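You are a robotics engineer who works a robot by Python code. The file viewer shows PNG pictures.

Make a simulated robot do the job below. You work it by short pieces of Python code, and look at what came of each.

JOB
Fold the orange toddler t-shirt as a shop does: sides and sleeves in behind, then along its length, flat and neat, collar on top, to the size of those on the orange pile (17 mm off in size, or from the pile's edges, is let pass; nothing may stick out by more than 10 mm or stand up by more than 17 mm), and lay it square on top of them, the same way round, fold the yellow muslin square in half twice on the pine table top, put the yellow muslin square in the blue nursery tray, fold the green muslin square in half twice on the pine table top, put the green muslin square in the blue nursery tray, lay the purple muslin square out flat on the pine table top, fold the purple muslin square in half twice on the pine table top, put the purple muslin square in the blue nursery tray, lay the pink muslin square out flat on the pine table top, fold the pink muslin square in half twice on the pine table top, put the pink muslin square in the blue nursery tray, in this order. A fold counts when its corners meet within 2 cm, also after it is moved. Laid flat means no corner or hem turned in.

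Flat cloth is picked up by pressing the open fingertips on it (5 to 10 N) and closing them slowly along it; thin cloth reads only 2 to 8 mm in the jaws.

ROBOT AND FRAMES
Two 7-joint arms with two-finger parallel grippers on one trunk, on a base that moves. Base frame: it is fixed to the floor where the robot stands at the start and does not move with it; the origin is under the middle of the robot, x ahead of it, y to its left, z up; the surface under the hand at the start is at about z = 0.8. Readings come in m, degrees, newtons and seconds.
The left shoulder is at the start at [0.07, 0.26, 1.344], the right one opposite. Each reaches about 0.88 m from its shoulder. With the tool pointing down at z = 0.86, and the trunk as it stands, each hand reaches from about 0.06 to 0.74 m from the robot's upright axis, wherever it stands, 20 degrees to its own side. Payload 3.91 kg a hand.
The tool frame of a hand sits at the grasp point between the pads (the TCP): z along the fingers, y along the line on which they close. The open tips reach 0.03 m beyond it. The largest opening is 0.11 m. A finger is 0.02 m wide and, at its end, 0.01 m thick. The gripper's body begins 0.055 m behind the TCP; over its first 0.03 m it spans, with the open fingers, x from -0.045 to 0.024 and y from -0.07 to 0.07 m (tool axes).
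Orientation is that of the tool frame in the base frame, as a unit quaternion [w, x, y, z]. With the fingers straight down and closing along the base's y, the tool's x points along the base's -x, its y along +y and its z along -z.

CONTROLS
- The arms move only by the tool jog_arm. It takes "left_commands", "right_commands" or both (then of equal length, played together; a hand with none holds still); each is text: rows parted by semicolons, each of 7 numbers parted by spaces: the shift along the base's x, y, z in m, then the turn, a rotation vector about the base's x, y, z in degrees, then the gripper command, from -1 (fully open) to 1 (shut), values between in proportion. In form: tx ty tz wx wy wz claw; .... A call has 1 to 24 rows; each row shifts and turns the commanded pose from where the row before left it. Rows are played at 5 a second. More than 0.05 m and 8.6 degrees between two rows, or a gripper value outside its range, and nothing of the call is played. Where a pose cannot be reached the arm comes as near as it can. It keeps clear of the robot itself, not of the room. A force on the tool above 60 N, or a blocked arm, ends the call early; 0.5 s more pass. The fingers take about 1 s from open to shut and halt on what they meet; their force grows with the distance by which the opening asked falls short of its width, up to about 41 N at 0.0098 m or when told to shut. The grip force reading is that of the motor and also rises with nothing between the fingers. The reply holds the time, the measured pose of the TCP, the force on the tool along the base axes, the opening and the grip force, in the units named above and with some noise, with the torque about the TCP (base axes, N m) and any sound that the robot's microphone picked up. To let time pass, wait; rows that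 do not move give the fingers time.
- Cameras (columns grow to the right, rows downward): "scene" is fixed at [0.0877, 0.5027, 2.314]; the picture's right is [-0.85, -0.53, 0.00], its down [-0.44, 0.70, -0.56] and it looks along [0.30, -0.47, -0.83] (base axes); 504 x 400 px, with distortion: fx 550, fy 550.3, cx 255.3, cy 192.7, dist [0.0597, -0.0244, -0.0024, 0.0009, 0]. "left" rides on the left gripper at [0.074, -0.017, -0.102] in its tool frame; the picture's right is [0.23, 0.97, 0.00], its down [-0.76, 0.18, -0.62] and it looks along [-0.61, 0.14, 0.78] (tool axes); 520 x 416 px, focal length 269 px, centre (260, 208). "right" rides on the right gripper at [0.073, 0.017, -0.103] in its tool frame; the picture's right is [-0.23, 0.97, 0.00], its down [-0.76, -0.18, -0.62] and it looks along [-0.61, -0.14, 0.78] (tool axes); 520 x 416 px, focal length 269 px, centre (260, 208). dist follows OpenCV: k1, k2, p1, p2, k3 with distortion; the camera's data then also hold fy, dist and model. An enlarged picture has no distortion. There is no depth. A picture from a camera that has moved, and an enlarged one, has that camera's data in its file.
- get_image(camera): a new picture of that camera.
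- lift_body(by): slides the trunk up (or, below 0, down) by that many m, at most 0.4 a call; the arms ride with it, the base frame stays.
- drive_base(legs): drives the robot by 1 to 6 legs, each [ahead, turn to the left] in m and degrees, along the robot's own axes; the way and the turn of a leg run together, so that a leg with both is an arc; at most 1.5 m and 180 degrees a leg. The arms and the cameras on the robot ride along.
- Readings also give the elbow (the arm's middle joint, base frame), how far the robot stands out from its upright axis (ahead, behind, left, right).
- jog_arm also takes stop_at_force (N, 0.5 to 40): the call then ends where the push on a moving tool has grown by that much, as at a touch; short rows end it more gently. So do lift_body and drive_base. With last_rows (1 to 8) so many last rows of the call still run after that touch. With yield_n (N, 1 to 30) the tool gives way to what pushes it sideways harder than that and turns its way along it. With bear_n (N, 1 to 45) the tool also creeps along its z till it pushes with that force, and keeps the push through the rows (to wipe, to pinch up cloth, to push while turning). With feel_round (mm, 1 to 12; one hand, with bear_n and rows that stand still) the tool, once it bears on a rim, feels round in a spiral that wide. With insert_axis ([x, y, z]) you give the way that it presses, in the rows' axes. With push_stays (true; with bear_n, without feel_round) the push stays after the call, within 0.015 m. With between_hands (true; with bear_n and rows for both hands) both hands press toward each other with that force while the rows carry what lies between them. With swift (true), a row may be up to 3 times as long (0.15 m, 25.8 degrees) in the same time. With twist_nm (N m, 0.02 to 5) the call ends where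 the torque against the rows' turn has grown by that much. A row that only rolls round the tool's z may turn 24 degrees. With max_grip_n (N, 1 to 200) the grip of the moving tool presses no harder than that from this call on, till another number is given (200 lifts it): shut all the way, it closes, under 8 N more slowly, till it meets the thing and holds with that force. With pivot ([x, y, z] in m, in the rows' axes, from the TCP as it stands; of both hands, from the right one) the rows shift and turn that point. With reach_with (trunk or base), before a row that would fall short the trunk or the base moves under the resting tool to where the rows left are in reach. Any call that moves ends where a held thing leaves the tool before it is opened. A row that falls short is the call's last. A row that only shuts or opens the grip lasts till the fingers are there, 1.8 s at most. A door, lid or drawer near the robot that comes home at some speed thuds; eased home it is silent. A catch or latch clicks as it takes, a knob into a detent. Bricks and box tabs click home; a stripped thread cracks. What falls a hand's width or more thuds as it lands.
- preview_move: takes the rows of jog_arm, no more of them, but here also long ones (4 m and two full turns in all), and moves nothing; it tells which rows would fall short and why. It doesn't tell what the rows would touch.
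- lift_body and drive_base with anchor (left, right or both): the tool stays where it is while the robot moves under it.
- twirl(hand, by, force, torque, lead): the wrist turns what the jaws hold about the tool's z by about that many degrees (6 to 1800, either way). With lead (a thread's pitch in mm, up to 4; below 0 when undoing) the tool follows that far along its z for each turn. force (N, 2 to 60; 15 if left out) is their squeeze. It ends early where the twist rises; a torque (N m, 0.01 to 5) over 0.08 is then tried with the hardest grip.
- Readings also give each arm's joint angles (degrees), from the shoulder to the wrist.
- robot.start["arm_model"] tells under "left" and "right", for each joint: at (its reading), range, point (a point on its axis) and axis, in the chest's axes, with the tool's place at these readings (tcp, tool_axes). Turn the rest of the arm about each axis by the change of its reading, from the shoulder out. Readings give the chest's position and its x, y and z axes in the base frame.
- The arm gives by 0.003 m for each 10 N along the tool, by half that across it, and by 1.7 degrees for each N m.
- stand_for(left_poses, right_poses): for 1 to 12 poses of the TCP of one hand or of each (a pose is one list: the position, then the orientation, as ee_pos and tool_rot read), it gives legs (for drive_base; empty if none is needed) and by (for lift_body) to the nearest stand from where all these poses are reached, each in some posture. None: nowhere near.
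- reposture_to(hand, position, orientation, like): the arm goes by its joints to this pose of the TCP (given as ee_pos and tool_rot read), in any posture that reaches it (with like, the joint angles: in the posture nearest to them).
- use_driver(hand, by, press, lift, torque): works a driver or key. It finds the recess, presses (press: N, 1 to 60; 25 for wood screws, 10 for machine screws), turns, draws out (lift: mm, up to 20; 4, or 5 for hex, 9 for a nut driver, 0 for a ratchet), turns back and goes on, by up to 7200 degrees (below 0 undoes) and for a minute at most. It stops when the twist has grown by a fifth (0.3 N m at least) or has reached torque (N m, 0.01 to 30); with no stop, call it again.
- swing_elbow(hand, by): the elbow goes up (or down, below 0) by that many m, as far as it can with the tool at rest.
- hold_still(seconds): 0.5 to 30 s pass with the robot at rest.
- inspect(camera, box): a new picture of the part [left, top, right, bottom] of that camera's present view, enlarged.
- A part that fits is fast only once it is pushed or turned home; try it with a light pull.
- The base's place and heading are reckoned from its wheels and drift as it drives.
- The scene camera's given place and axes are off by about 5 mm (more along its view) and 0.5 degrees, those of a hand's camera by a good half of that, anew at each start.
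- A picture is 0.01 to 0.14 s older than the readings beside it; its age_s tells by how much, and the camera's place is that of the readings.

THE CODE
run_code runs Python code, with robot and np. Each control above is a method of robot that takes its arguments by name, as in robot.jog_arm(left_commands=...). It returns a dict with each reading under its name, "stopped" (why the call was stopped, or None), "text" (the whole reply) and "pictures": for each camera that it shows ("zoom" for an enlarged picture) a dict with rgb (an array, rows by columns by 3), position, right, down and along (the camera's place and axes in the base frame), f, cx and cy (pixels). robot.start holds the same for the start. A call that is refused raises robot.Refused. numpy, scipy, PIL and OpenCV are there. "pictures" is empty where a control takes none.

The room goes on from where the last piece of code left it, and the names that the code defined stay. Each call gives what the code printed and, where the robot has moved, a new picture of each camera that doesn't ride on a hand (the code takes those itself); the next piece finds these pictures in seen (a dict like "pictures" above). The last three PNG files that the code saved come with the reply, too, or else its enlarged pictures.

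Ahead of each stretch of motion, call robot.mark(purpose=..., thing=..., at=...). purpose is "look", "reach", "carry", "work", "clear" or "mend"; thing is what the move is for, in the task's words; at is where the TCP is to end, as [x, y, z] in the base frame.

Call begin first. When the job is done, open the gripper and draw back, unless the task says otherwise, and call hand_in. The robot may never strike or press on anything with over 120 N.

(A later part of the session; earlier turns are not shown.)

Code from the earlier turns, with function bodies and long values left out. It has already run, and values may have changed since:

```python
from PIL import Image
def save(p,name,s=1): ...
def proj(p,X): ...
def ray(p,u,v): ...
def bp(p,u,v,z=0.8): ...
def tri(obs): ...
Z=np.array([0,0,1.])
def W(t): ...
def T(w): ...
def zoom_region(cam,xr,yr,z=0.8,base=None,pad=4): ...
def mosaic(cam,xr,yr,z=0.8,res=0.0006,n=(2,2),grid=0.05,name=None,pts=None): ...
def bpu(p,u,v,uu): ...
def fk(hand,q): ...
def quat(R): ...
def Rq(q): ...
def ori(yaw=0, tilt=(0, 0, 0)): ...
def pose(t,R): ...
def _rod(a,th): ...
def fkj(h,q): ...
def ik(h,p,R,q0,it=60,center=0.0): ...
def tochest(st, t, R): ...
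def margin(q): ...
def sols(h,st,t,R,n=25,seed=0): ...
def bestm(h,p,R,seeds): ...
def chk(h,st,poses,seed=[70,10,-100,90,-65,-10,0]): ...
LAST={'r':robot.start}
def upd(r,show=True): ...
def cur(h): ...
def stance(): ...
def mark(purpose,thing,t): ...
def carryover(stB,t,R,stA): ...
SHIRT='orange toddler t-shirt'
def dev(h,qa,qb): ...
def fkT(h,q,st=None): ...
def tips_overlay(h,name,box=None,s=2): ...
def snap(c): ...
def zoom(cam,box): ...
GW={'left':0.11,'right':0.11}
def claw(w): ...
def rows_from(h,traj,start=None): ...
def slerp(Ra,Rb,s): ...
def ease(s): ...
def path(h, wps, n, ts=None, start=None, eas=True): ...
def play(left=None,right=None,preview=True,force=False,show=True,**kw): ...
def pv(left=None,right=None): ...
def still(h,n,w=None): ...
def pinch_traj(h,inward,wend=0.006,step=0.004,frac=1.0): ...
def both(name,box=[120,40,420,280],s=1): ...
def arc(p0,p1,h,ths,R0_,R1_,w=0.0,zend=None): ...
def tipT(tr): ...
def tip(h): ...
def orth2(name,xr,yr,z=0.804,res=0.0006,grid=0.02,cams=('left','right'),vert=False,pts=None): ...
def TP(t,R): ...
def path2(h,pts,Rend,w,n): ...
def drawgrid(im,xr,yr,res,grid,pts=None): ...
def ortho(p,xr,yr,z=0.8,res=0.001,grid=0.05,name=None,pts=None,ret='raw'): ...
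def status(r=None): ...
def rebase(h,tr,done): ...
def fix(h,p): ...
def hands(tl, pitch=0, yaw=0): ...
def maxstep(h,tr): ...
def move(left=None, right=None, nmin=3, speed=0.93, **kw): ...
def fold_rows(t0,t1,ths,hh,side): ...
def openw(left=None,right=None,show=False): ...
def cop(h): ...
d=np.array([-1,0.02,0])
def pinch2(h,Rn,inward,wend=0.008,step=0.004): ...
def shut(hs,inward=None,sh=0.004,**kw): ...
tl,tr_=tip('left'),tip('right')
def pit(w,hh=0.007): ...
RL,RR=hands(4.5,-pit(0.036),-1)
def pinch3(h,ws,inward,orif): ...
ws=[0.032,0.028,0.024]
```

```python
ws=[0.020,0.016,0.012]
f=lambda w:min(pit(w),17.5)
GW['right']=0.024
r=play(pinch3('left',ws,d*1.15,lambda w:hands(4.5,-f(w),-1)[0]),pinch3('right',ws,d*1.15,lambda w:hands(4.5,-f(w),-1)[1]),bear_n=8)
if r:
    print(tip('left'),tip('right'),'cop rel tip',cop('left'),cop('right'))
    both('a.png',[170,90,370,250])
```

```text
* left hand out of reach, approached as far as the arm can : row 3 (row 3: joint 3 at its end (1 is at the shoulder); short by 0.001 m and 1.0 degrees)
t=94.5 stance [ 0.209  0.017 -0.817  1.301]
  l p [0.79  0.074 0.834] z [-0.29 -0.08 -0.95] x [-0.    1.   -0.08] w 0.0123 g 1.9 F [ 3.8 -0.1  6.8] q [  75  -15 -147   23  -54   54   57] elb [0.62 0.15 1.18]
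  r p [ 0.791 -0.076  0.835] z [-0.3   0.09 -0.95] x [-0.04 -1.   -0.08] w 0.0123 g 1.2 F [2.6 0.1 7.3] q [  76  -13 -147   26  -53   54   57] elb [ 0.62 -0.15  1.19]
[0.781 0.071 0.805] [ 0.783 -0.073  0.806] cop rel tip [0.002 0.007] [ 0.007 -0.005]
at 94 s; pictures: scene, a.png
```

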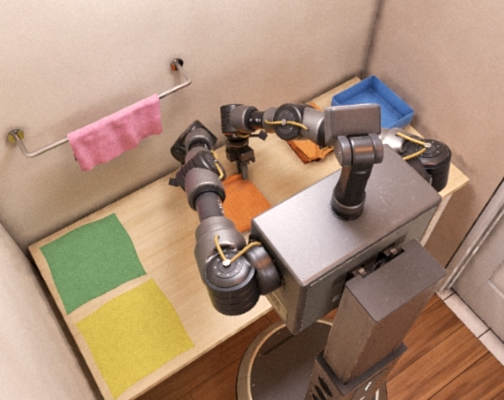

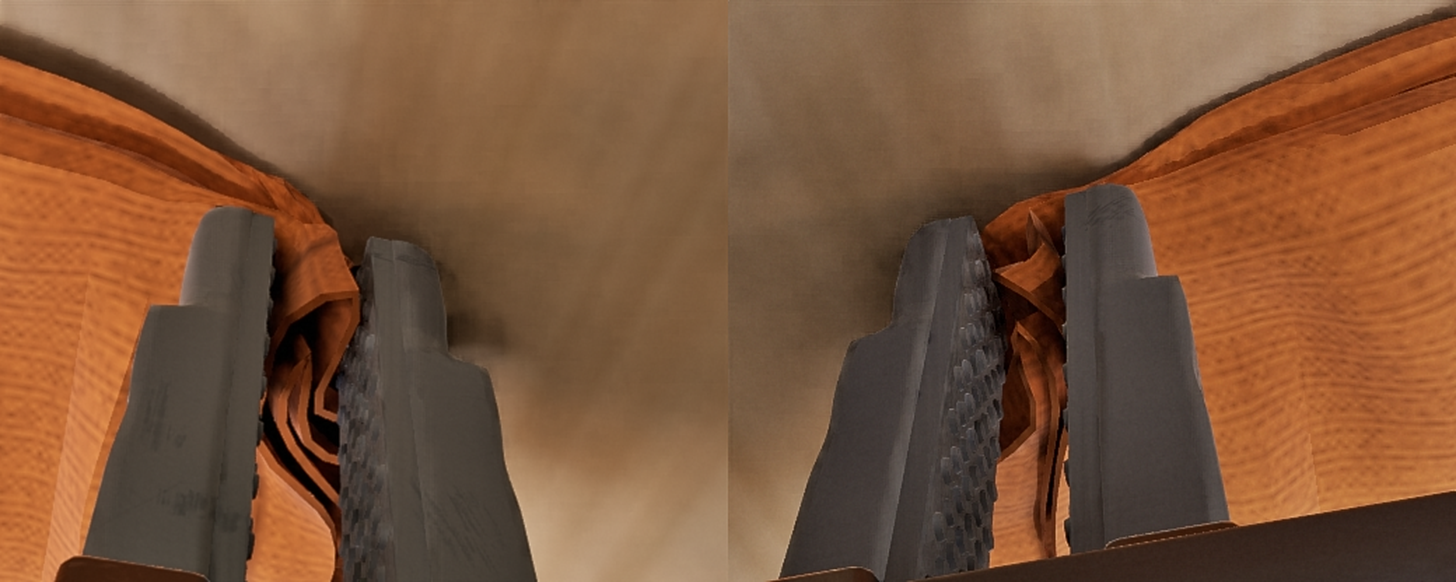

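```python
r=shut(['left','right'],d,sh=0.003,bear_n=8)
both('a.png',[170,90,370,250])
RL,RR=hands(5,-6,-1)
tl,tr_=tip('left'),tip('right')
mark('carry',SHIRT,TP(tl+[-0.008,0,0.04],RL))
r=move([(TP(tl+[-0.008,0,0.04],RL),RL,0)],[(TP(tr_+[-0.008,0,0.04],RR),RR,0)],nmin=4)
both('b.png',[140,60,400,268])
save(zoom('scene',[185,140,295,240]),'c.png',2)
```

```text
* left_mean force : [1.47, -0.86, 6.93]
  * right_mean force : [1.88, -0.47, 6.78]
t=95.9 stance [ 0.208  0.017 -0.822  1.301]
  l p [0.785 0.073 0.834] z [-0.3  -0.08 -0.95] x [-0.01  1.   -0.08] w 0.0046 g 41.1 F [ 1.  -0.5  7.2] q [  75  -15 -145   24  -56   53   56] elb [0.62 0.15 1.18]
  r p [ 0.787 -0.076  0.834] z [-0.3   0.09 -0.95] x [-0.05 -1.   -0.08] w 0.0040 g 41.4 F [2.  0.6 8.2] q [  76  -13 -145   26  -54   53   57] elb [ 0.62 -0.15  1.19]
t=97.4 stance [ 0.21   0.017 -0.822  1.301]
  l p [0.772 0.075 0.873] z [-0.11 -0.08 -0.99] x [ 0.01  1.   -0.09] w 0.0044 g 41.4 F [ 0.1 -0.4 -0.4] q [  80    3 -109   60  -67    9   59] elb [0.65 0.26 1.23]
  r p [ 0.772 -0.075  0.872] z [-0.11  0.09 -0.99] x [-0.02 -1.   -0.08] w 0.0038 g 41.0 F [ 0.2  0.3 -0.3] q [  83    5 -116   64  -62   12   62] elb [ 0.65 -0.25  1.24]
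at 97 s; pictures: scene, a.png, b.png, c.png
```

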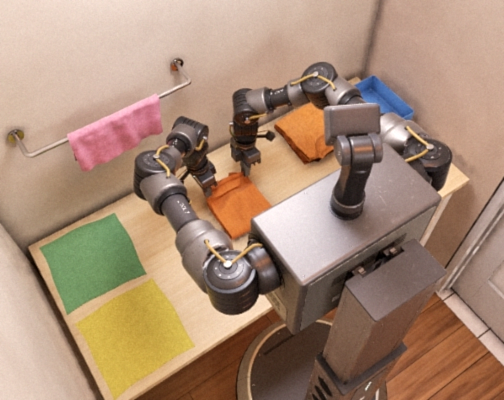

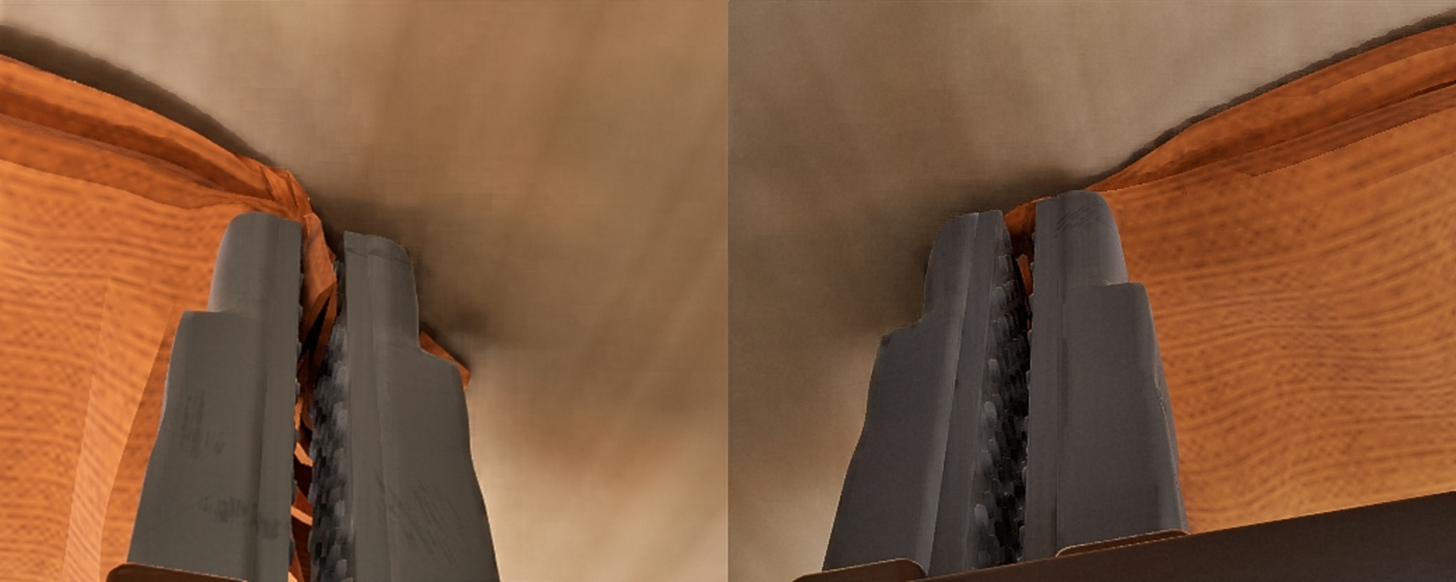

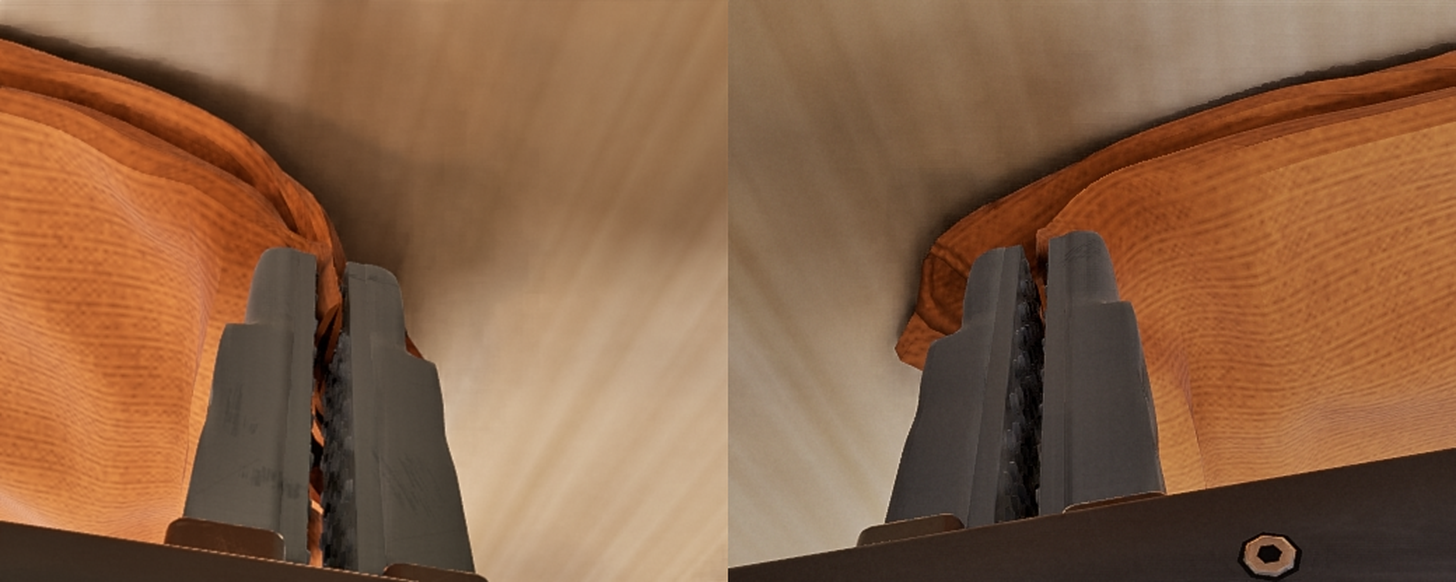

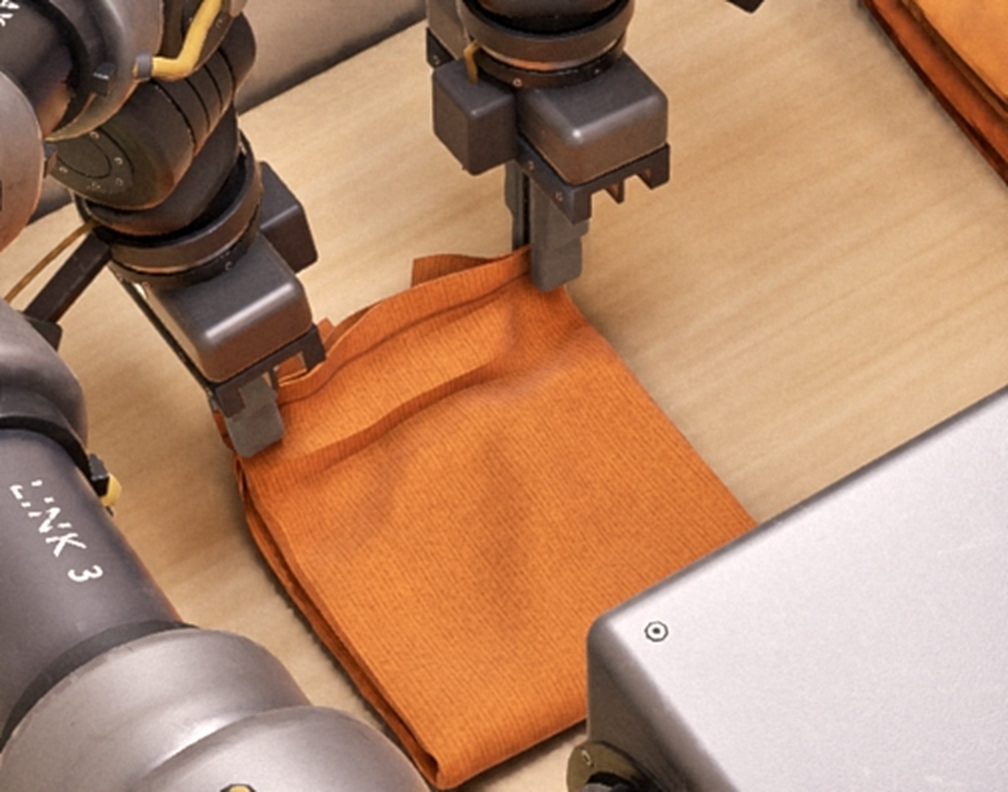

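```python
RL,_=hands(6,-7,-1); _,RR=hands(4,-7.5,-1)
mark('mend',SHIRT,TP([0.775,-0.073,0.816],RR))
r=move([(TP([0.775,0.072,0.814],RL),RL,0)],[(TP([0.776,-0.073,0.816],RR),RR,0)],nmin=4,show=False)
openw(None,0.016)
r=move(None,[(TP([0.781,-0.073,0.821],RR),RR,0.030),(TP([0.786,-0.073,0.821],RR),RR,0.046)],nmin=3)
both('a.png',[170,90,370,250])
orth2('b.png',(0.72,0.86),(-0.13,0.13),z=0.803,res=0.00035,grid=0.01)
```

```text
open {'left': 0.0044, 'right': 0.0158}
t=100.2 stance [ 0.209  0.017 -0.822  1.301]
  l p [0.779 0.074 0.843] z [-0.12 -0.1  -0.99] x [ 0.01  0.99 -0.1 ] w 0.0044 g 40.8 F [-0.  -0.2  0.5] q [  77    0 -112   52  -64   12   54] elb [0.65 0.24 1.2 ]
  r p [ 0.789 -0.075  0.85 ] z [-0.13  0.08 -0.99] x [-0.03 -1.   -0.07] w 0.0460 g 0.1 F [-0.1  0.2 -0.1] q [  80   -1 -120   50  -61   19   56] elb [ 0.65 -0.22  1.22]
at 101 s; pictures: scene, a.png, b.png
```

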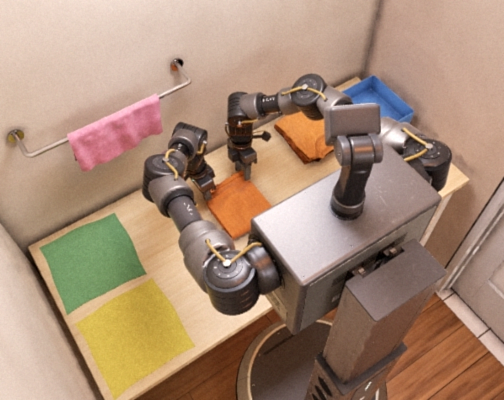

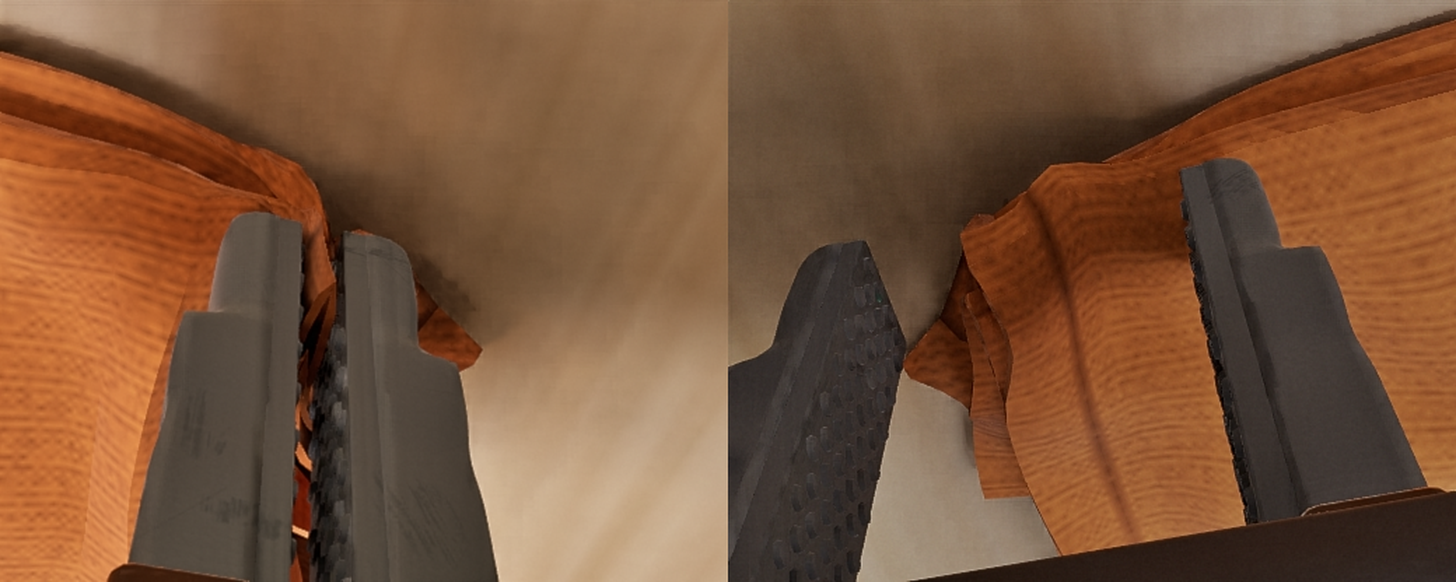

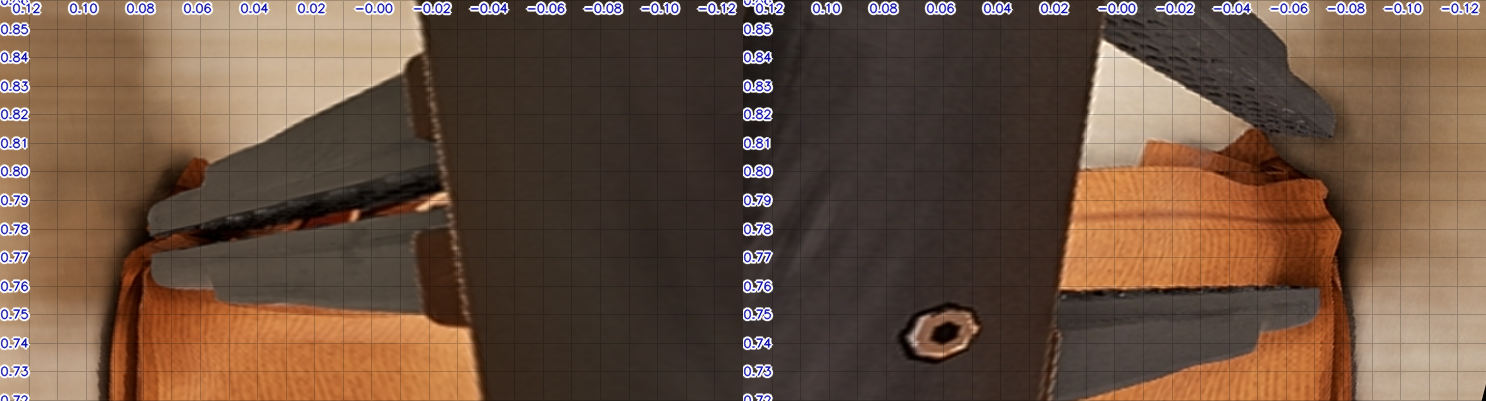

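```python
def pit(w,hh=0.0065): return np.degrees(np.arcsin(hh/(w+0.009)))
RL,_=hands(11,-7,-1); fR=lambda w:hands(1,-min(pit(w),14),-1)[1]
mark('mend',SHIRT,TP([0.789,-0.066,0.805],fR(0.046)))
r=move([(TP(tip('left'),RL),RL,0)],[(TP([0.789,-0.066,0.818],fR(0.046)),fR(0.046),0.046),(TP([0.789,-0.066,0.808],fR(0.046)),None,None)],nmin=4)
if r:
    r=play(None,still('right',5),bear_n=8,show=False)
    print(tip('right'),'cop rel tip',cop('right'),LAST['r']['right_ft_force'])
    r=play(None,pinch3('right',[0.042,0.038,0.034,0.030,0.026,0.022],d*1.1,fR),bear_n=8)
    print(tip('right'),'cop rel tip',cop('right'))
    save(zoom('right',[170,90,370,250]),'a.png',2)
```

```text
t=102.1 stance [ 0.209  0.017 -0.822  1.301]
  l p [0.778 0.077 0.843] z [-0.12 -0.19 -0.97] x [-0.01  0.98 -0.19] w 0.0044 g 41.3 F [ 0.1 -0.3  0. ] q [  76    5 -109   56  -61   12   54] elb [0.65 0.27 1.2 ]
  r p [ 0.793 -0.067  0.838] z [-0.12  0.02 -0.99] x [-0.02 -1.   -0.02] w 0.0460 g 0.1 F [0.1 0.1 0.6] q [  78   -6 -123   42  -62   21   55] elb [ 0.64 -0.19  1.21]
[ 0.789 -0.066  0.805] cop rel tip [-0.012 -0.002] [-0.3, -1.3, 9.0]
t=105.2 stance [ 0.209  0.017 -0.822  1.301]
  l p [0.778 0.077 0.843] z [-0.12 -0.19 -0.97] x [-0.01  0.98 -0.19] w 0.0044 g 40.6 F [ 0.3 -0.2  0.1] q [  76    5 -109   56  -61   12   54] elb [0.65 0.27 1.2 ]
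  r p [ 0.782 -0.066  0.835] z [-0.21  0.02 -0.98] x [-0.02 -1.   -0.02] w 0.0222 g 1.1 F [ 1.9 -0.1  6.7] q [  77  -10 -128   34  -65   31   51] elb [ 0.63 -0.16  1.2 ]
[ 0.776 -0.066  0.805] cop rel tip [-0.013  0.005]
at 105 s; pictures: scene, a.png
```

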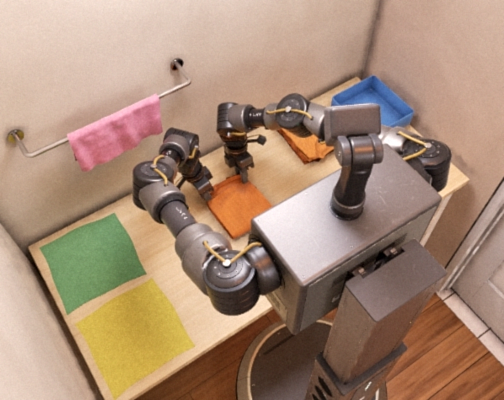

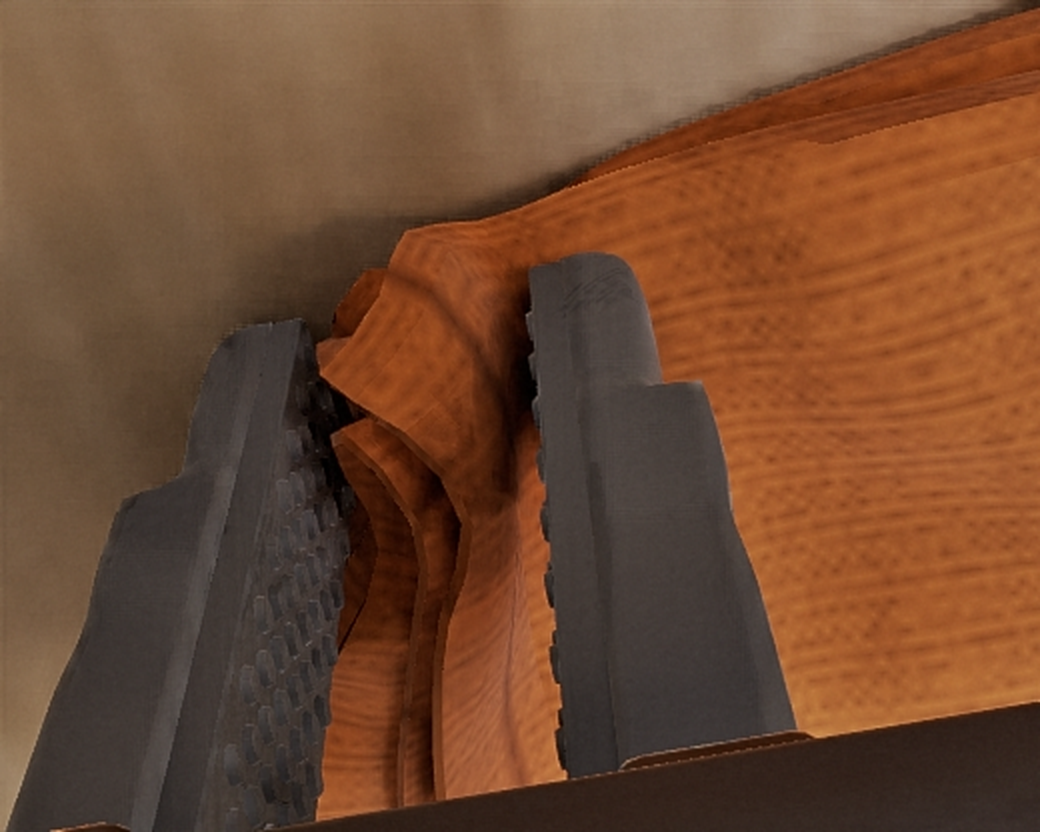

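```python
fR=lambda w:hands(1,-min(pit(w,0.0075),18),-1)[1]
r=play(None,pinch3('right',[0.022,0.018,0.014],d*1.1,fR),bear_n=8)
print(tip('right'),'cop rel tip',cop('right'))
a=zoom('right',[170,90,370,250])['rgb']
r=shut(['right'],d,sh=0.004,bear_n=8)
b=zoom('right',[170,90,370,250])['rgb']
Image.fromarray(np.hstack([a,b])).resize((1456,582),Image.LANCZOS).save('a.png')
RL,RR=hands(7,-5,-1)
tl,tr_=tip('left'),tip('right'); print(tl,tr_)
mark('carry',SHIRT,TP([0.765,0.072,0.85],RL))
r=move([(TP([0.766,0.072,0.85],RL),RL,0)],[(TP([0.758,-0.066,0.847],RR),RR,0)],nmin=4)
both('b.png',[140,60,400,268])
save(zoom('scene',[185,140,295,240]),'c.png',2)
```

```text
* right hand out of reach, approached as far as the arm can : row 3 (row 3: joint 3 at its end (1 is at the shoulder); short by 0.001 m and 1.0 degrees)
t=106.1 stance [ 0.209  0.017 -0.822  1.301]
  l p [0.778 0.077 0.843] z [-0.12 -0.19 -0.97] x [-0.01  0.98 -0.19] w 0.0044 g 40.8 F [ 0.3 -0.3  0.3] q [  76    5 -109   56  -61   12   54] elb [0.65 0.27 1.2 ]
  r p [ 0.782 -0.066  0.835] z [-0.29  0.02 -0.96] x [-0.02 -1.   -0.02] w 0.0148 g 2.7 F [3.6 0.7 7.2] q [  75  -16 -146   23  -60   52   54] elb [ 0.62 -0.13  1.18]
[ 0.774 -0.066  0.806] cop rel tip [ 0.005 -0.011]
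  * left_mean force : [0.08, -0.39, 0.26]
  * right_mean force : [1.98, -0.57, 7.97]
t=107.1 stance [ 0.209  0.017 -0.822  1.301]
  l p [0.778 0.077 0.843] z [-0.12 -0.19 -0.97] x [-0.01  0.98 -0.19] w 0.0044 g 40.8 F [ 0.1 -0.3  0.3] q [  76    5 -109   56  -61   12   54] elb [0.65 0.27 1.2 ]
  r p [ 0.777 -0.066  0.836] z [-0.29  0.03 -0.96] x [-0.02 -1.   -0.02] w 0.0068 g 13.2 F [1.9 0.5 7.2] q [  75  -15 -143   24  -62   49   52] elb [ 0.62 -0.13  1.18]
[0.774 0.071 0.814] [ 0.769 -0.065  0.807]
t=108.8 stance [ 0.209  0.017 -0.822  1.3  ]
  l p [0.769 0.076 0.879] z [-0.09 -0.12 -0.99] x [ 0.    0.99 -0.12] w 0.0044 g 41.1 F [ 0.1 -0.5 -0.1] q [  80    6 -107   65  -66    6   61] elb [0.66 0.28 1.23]
  r p [ 0.759 -0.07   0.873] z [-0.09  0.12 -0.99] x [-0.03 -0.99 -0.12] w 0.0063 g 10.6 F [ 0.1  0.3 -0.6] q [  80    8 -108   68  -65    6   62] elb [ 0.65 -0.27  1.23]
at 109 s; pictures: scene, a.png, b.png, c.png
```

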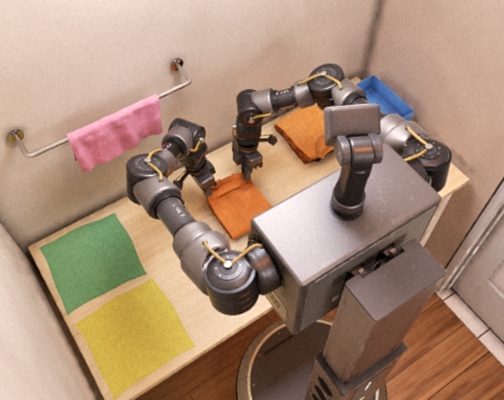

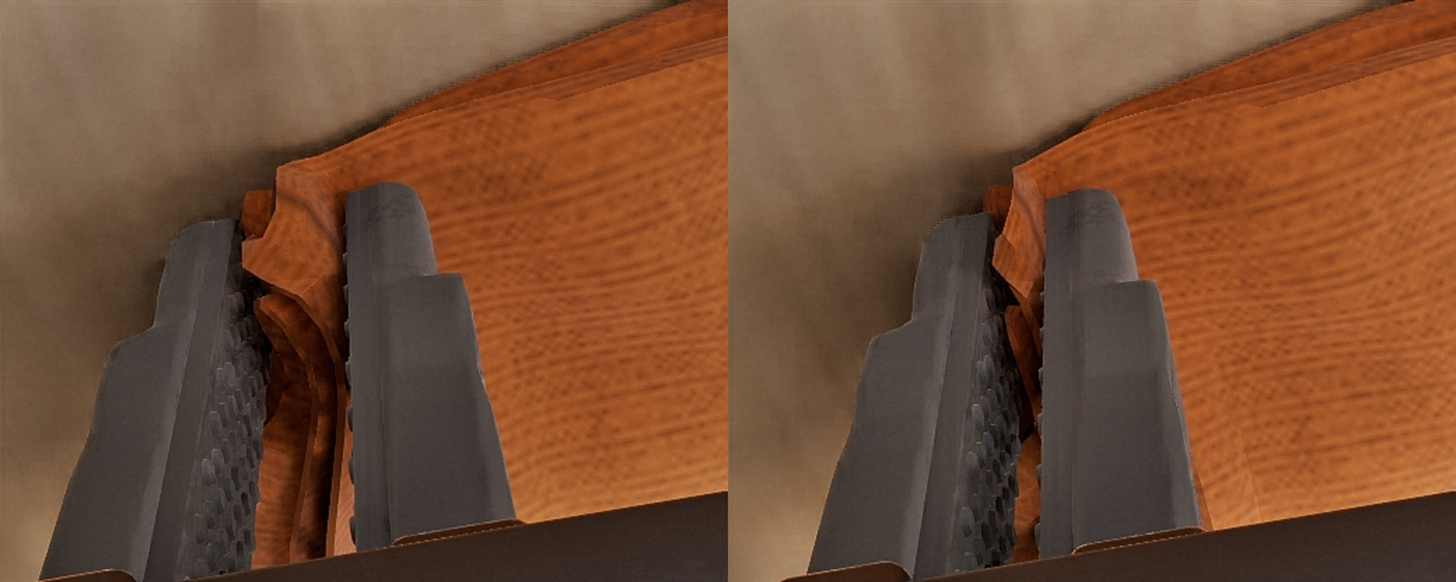

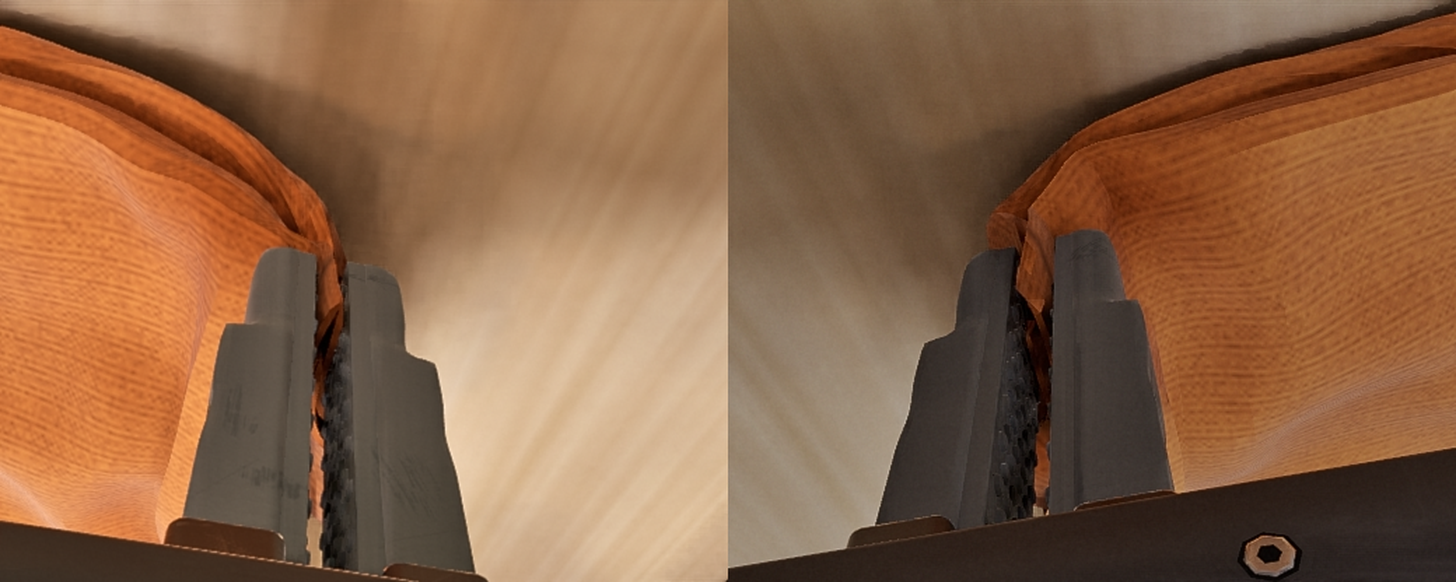

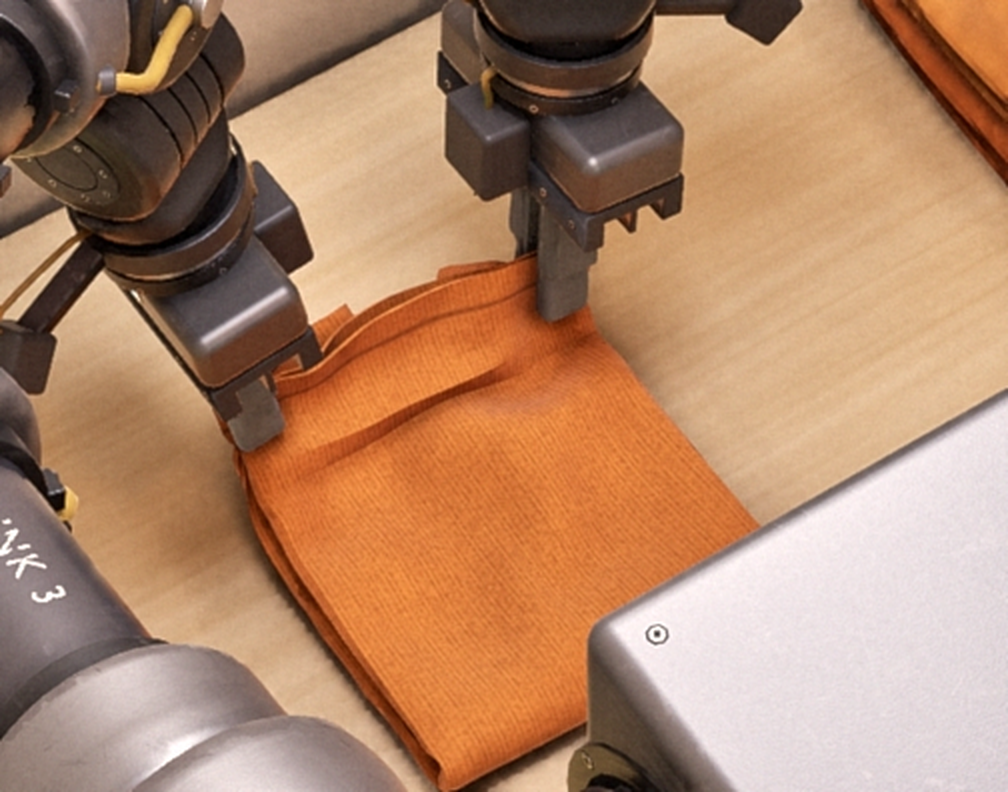

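```python
def pair(c,pitch,yaw,lean=6,half=0.0705,dl=0.0035,down=None):
    # c: mid point between the two tips; dl: left tip is further along the cloth (away from the fold) by 2*dl
    RL,RR=hands(lean,pitch,yaw); a=np.radians(yaw); s=np.array([-np.sin(a),np.cos(a),0]); e=np.array(down,float)
    return (TP(np.array(c)+s*half+e*dl,RL),RL,0),(TP(np.array(c)-s*half-e*dl,RR),RR,0)
L=[];R_=[]
for th,pt in [(20,-2),(31,3),(43,9),(55,15),(67,21),(78,26),(86,30)]:
    a=np.radians(th); e=np.array([np.cos(a),0,np.sin(a)]); l,rr=pair(np.array([0.603,0.003,0.808])+0.166*e+[0,0,0.004*th/86],pt,-1,down=e); L.append(l);R_.append(rr)
for zz,pt in [(1.005,33),(1.035,36),(1.058,38),(1.068,39)]:
    l,rr=pair([0.612,0.003,zz],pt,-1,down=Z); L.append(l);R_.append(rr)
mark('carry',SHIRT,L[-1][0])
r=play(L,R_)
if r:
    both('a.png',[0,0,520,416]); save(zoom('scene',[170,110,310,240]),'c.png',2)
```

```text
PREVIEW: left hand would fall short: row 9, 10, 11 (row 9: the arm would meet the robot's body; short by 0.013 m and 1.0 degrees; the last pose is in reach with the trunk moved by -0.2 m; with reach_with the robot looks for a place from which the rows are in reach)
right hand would fall short: row 9, 10, 11 (row 9: the arm would meet the robot's body; short by 0.024 m and 3.0 degrees; the last pose is in reach with the trunk moved by -0.2 m; with reach_with the robot looks for a place from which the rows are in reach)
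at 109 s; pictures: scene
```

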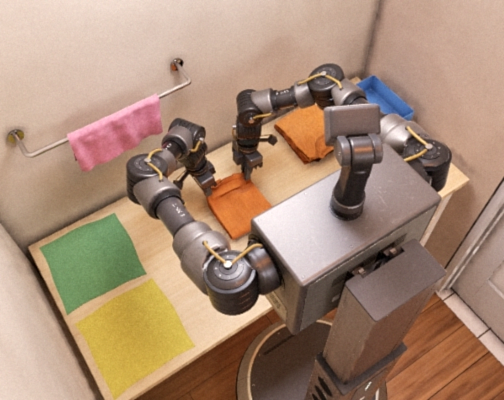

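```python
L=[];R_=[]
for th,pt in [(20,-3),(31,0),(43,3),(55,6),(66,9),(76,11)]:
    a=np.radians(th); e=np.array([np.cos(a),0,np.sin(a)]); l,rr=pair(np.array([0.605,0.003,0.808])+0.166*e+[0,0,0.004*th/86],pt,-1,down=e); L.append(l);R_.append(rr)
for uu,zz,pt in [(0.637,0.995,13),(0.638,1.022,15),(0.644,1.048,17),(0.65,1.064,18)]:
    l,rr=pair([uu,0.003,zz],pt,-1,down=Z); L.append(l);R_.append(rr)
mark('carry',SHIRT,L[-1][0])
r=play(L,R_)
if r:
    both('a.png',[0,0,520,416]); save(zoom('scene',[170,110,310,240]),'c.png',2)
```

```text
t=111.9 stance [ 0.209  0.016 -0.822  1.3  ]
  l p [0.642 0.077 1.096] z [ 0.3  -0.11 -0.95] x [ 0.04  0.99 -0.1 ] w 0.0044 g 41.1 F [ 0.2 -0.2 -0.5] q [ 113   10 -107  130  -69   -9  118] elb [0.63 0.31 1.44]
  r p [ 0.639 -0.07   1.089] z [ 0.31  0.09 -0.95] x [ 0.01 -1.   -0.1 ] w 0.0061 g 10.8 F [ 0.5  0.4 -0.6] q [ 112   12 -107  132  -71  -11  118] elb [ 0.63 -0.3   1.43]
at 113 s; pictures: scene, a.png, c.png
```

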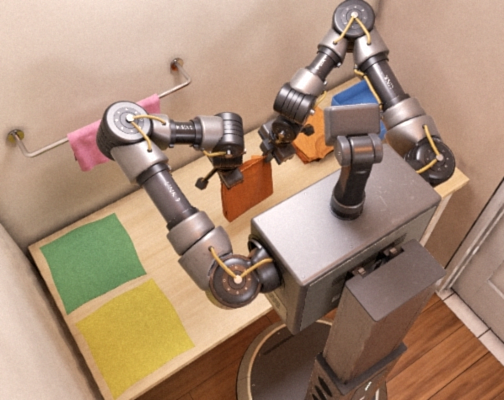

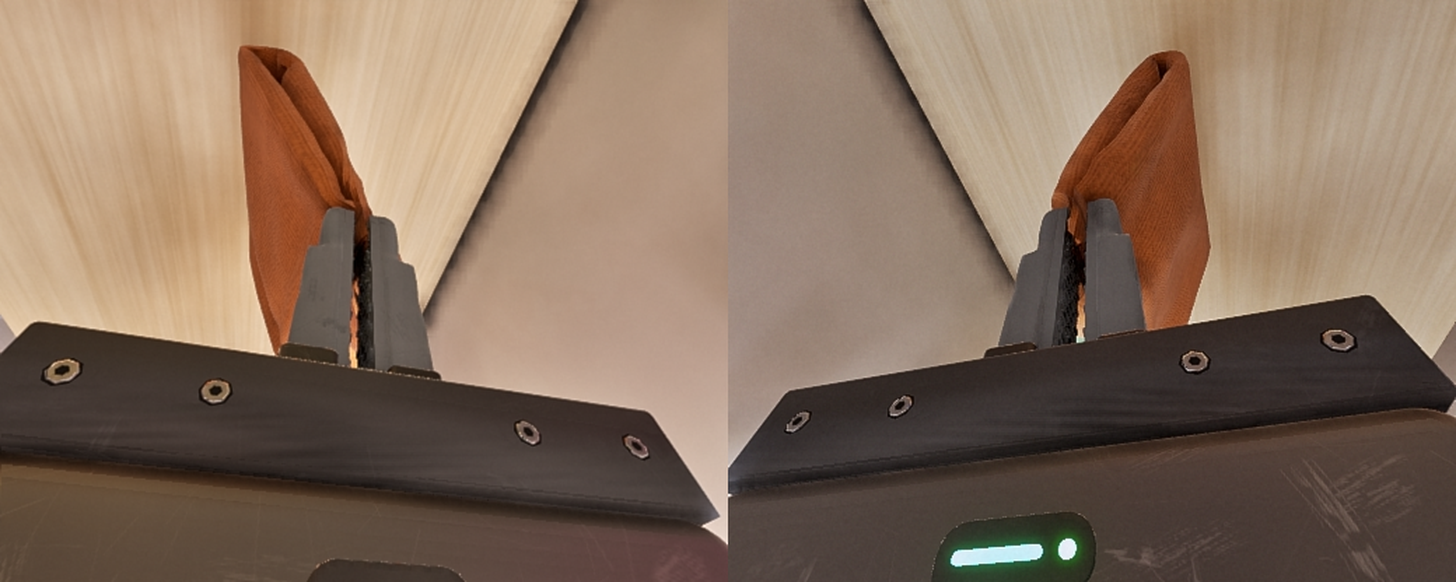

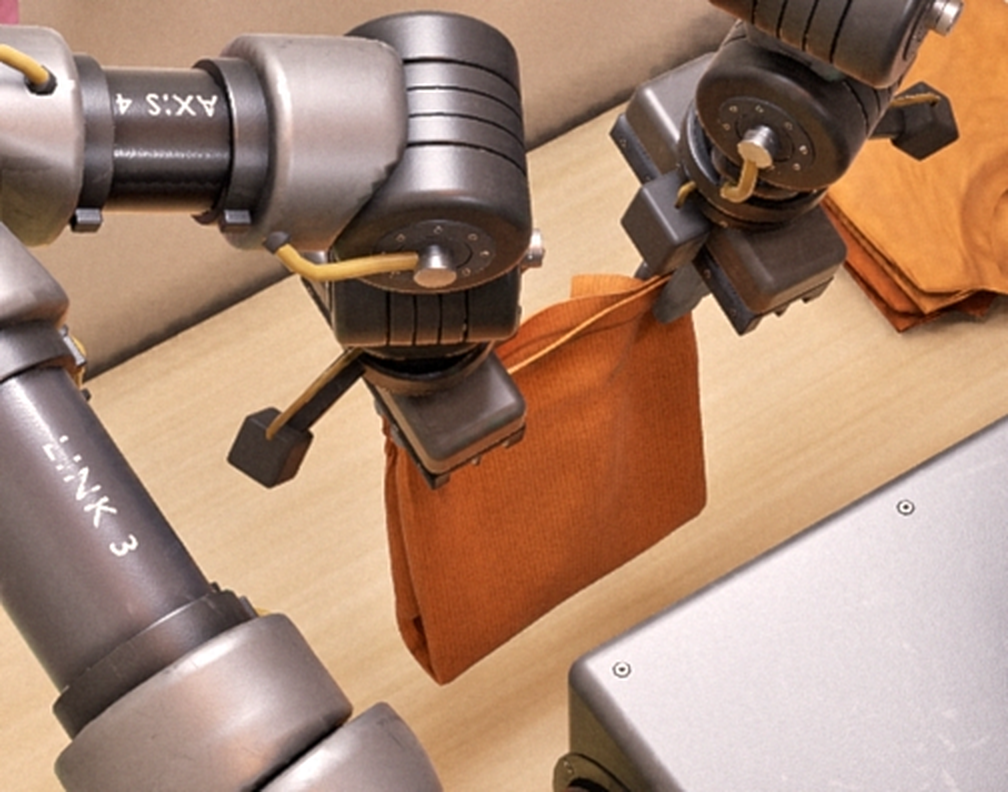

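```python
pl=zoom('left',[0,0,520,416]); pr=zoom('right',[0,0,520,416]); ps=zoom('scene',[170,110,310,240])
X,e=tri([(pl,243/1.4,47/1.4),(ps,444/2,684/2)]); print('bottom left near',T(X),e)
X,e=tri([(pr,(1183-728)/1.4,52/1.4),(ps,704/2,510/2)]); print('bottom right near',T(X),e)
X,e=tri([(pl,243/1.4,47/1.4),(pr,(1210-728)/1.4,246/1.4)]); print('bottom left near',T(X),e)
X,e=tri([(pr,(1185-728)/1.4,54/1.4),(pl,251/1.4,258/1.4)]); print('bottom right near',T(X),e)
print(tip('left'),tip('right'))
mark('carry',SHIRT,[0.62,-0.2,1.09])
upd(robot.drive_base(legs=[[0.05,-35]]))
both('a.png',[0,0,520,416]); save(zoom('scene',[220,60,380,200]),'c.png',2)
```

```text
bottom left near [0.622 0.079 0.871] [0.0035, 0.0035]
bottom right near [ 0.627 -0.082  0.894] [0.0044, 0.0044]
bottom left near [0.62  0.086 0.885] [0.0006, 0.0006]
bottom right near [ 0.627 -0.081  0.903] [0.0012, 0.0012]
[0.651 0.073 1.068] [ 0.648 -0.067  1.06 ]
t=117.3 stance [  0.256   0.    -36.125   1.3  ]
  l p [ 0.644 -0.201  1.096] z [ 0.18 -0.26 -0.95] x [ 0.61  0.78 -0.1 ] w 0.0044 g 41.2 F [-0.1 -0.3 -0.3] q [ 113   10 -106  130  -69   -9  117] elb [ 0.77 -0.01  1.44]
  r p [ 0.557 -0.319  1.089] z [ 0.31 -0.1  -0.95] x [-0.56 -0.82 -0.1 ] w 0.0061 g 10.8 F [ 0.1 -0.1 -0.7] q [ 112   12 -107  132  -71  -11  118] elb [ 0.42 -0.5   1.43]
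at 118 s; pictures: scene, a.png, c.png
```

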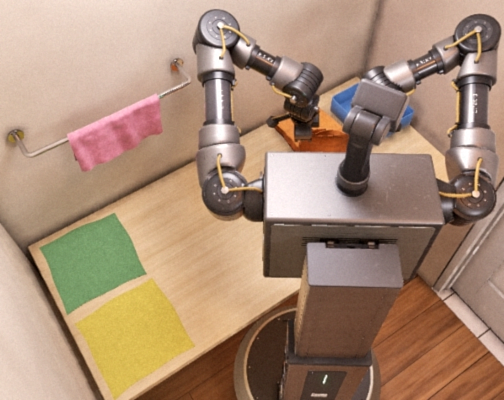

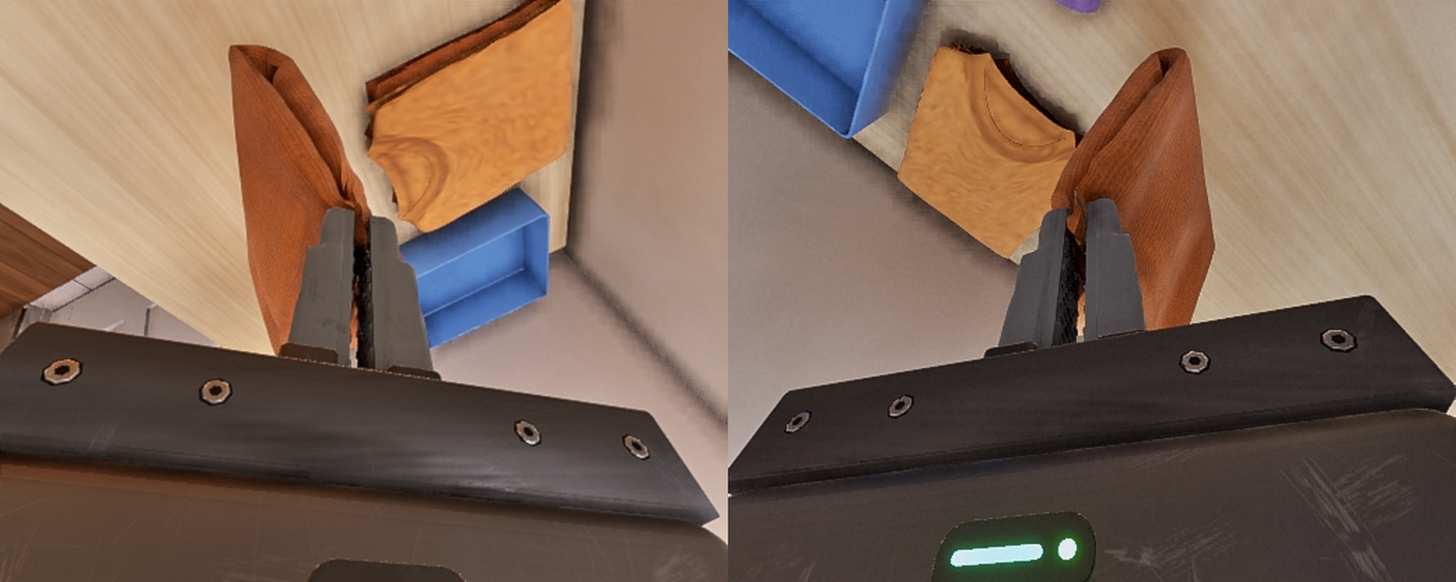

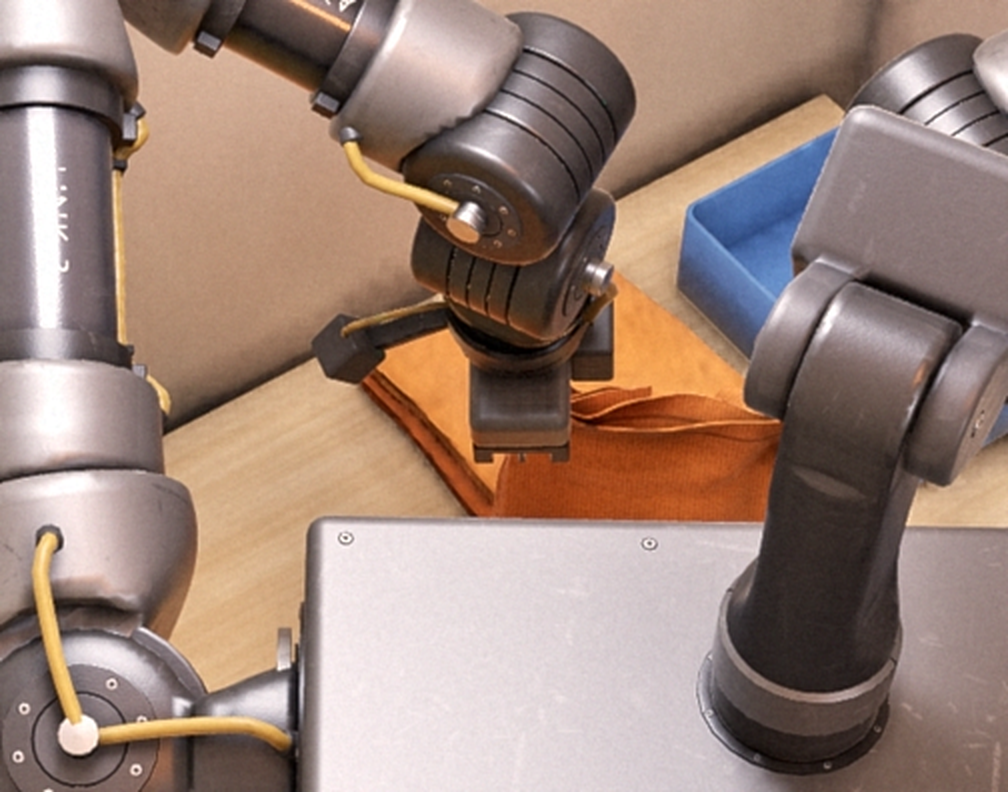

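```python
status()
zl=zoom('left',[250,0,430,175]); zr=zoom('right',[100,15,290,195])
save(zl,'a.png',2); save(zr,'b.png',2)
```

```text
t=117.3 stance [  0.256   0.    -36.125   1.3  ]
  l p [ 0.644 -0.201  1.096] z [ 0.18 -0.26 -0.95] x [ 0.61  0.78 -0.1 ] w 0.0044 g 41.2 F [-0.1 -0.3 -0.3] q [ 113   10 -106  130  -69   -9  117] elb [ 0.77 -0.01  1.44]
  r p [ 0.557 -0.319  1.089] z [ 0.31 -0.1  -0.95] x [-0.56 -0.82 -0.1 ] w 0.0061 g 10.8 F [ 0.1 -0.1 -0.7] q [ 112   12 -107  132  -71  -11  118] elb [ 0.42 -0.5   1.43]
at 118 s; pictures: a.png, b.png
```

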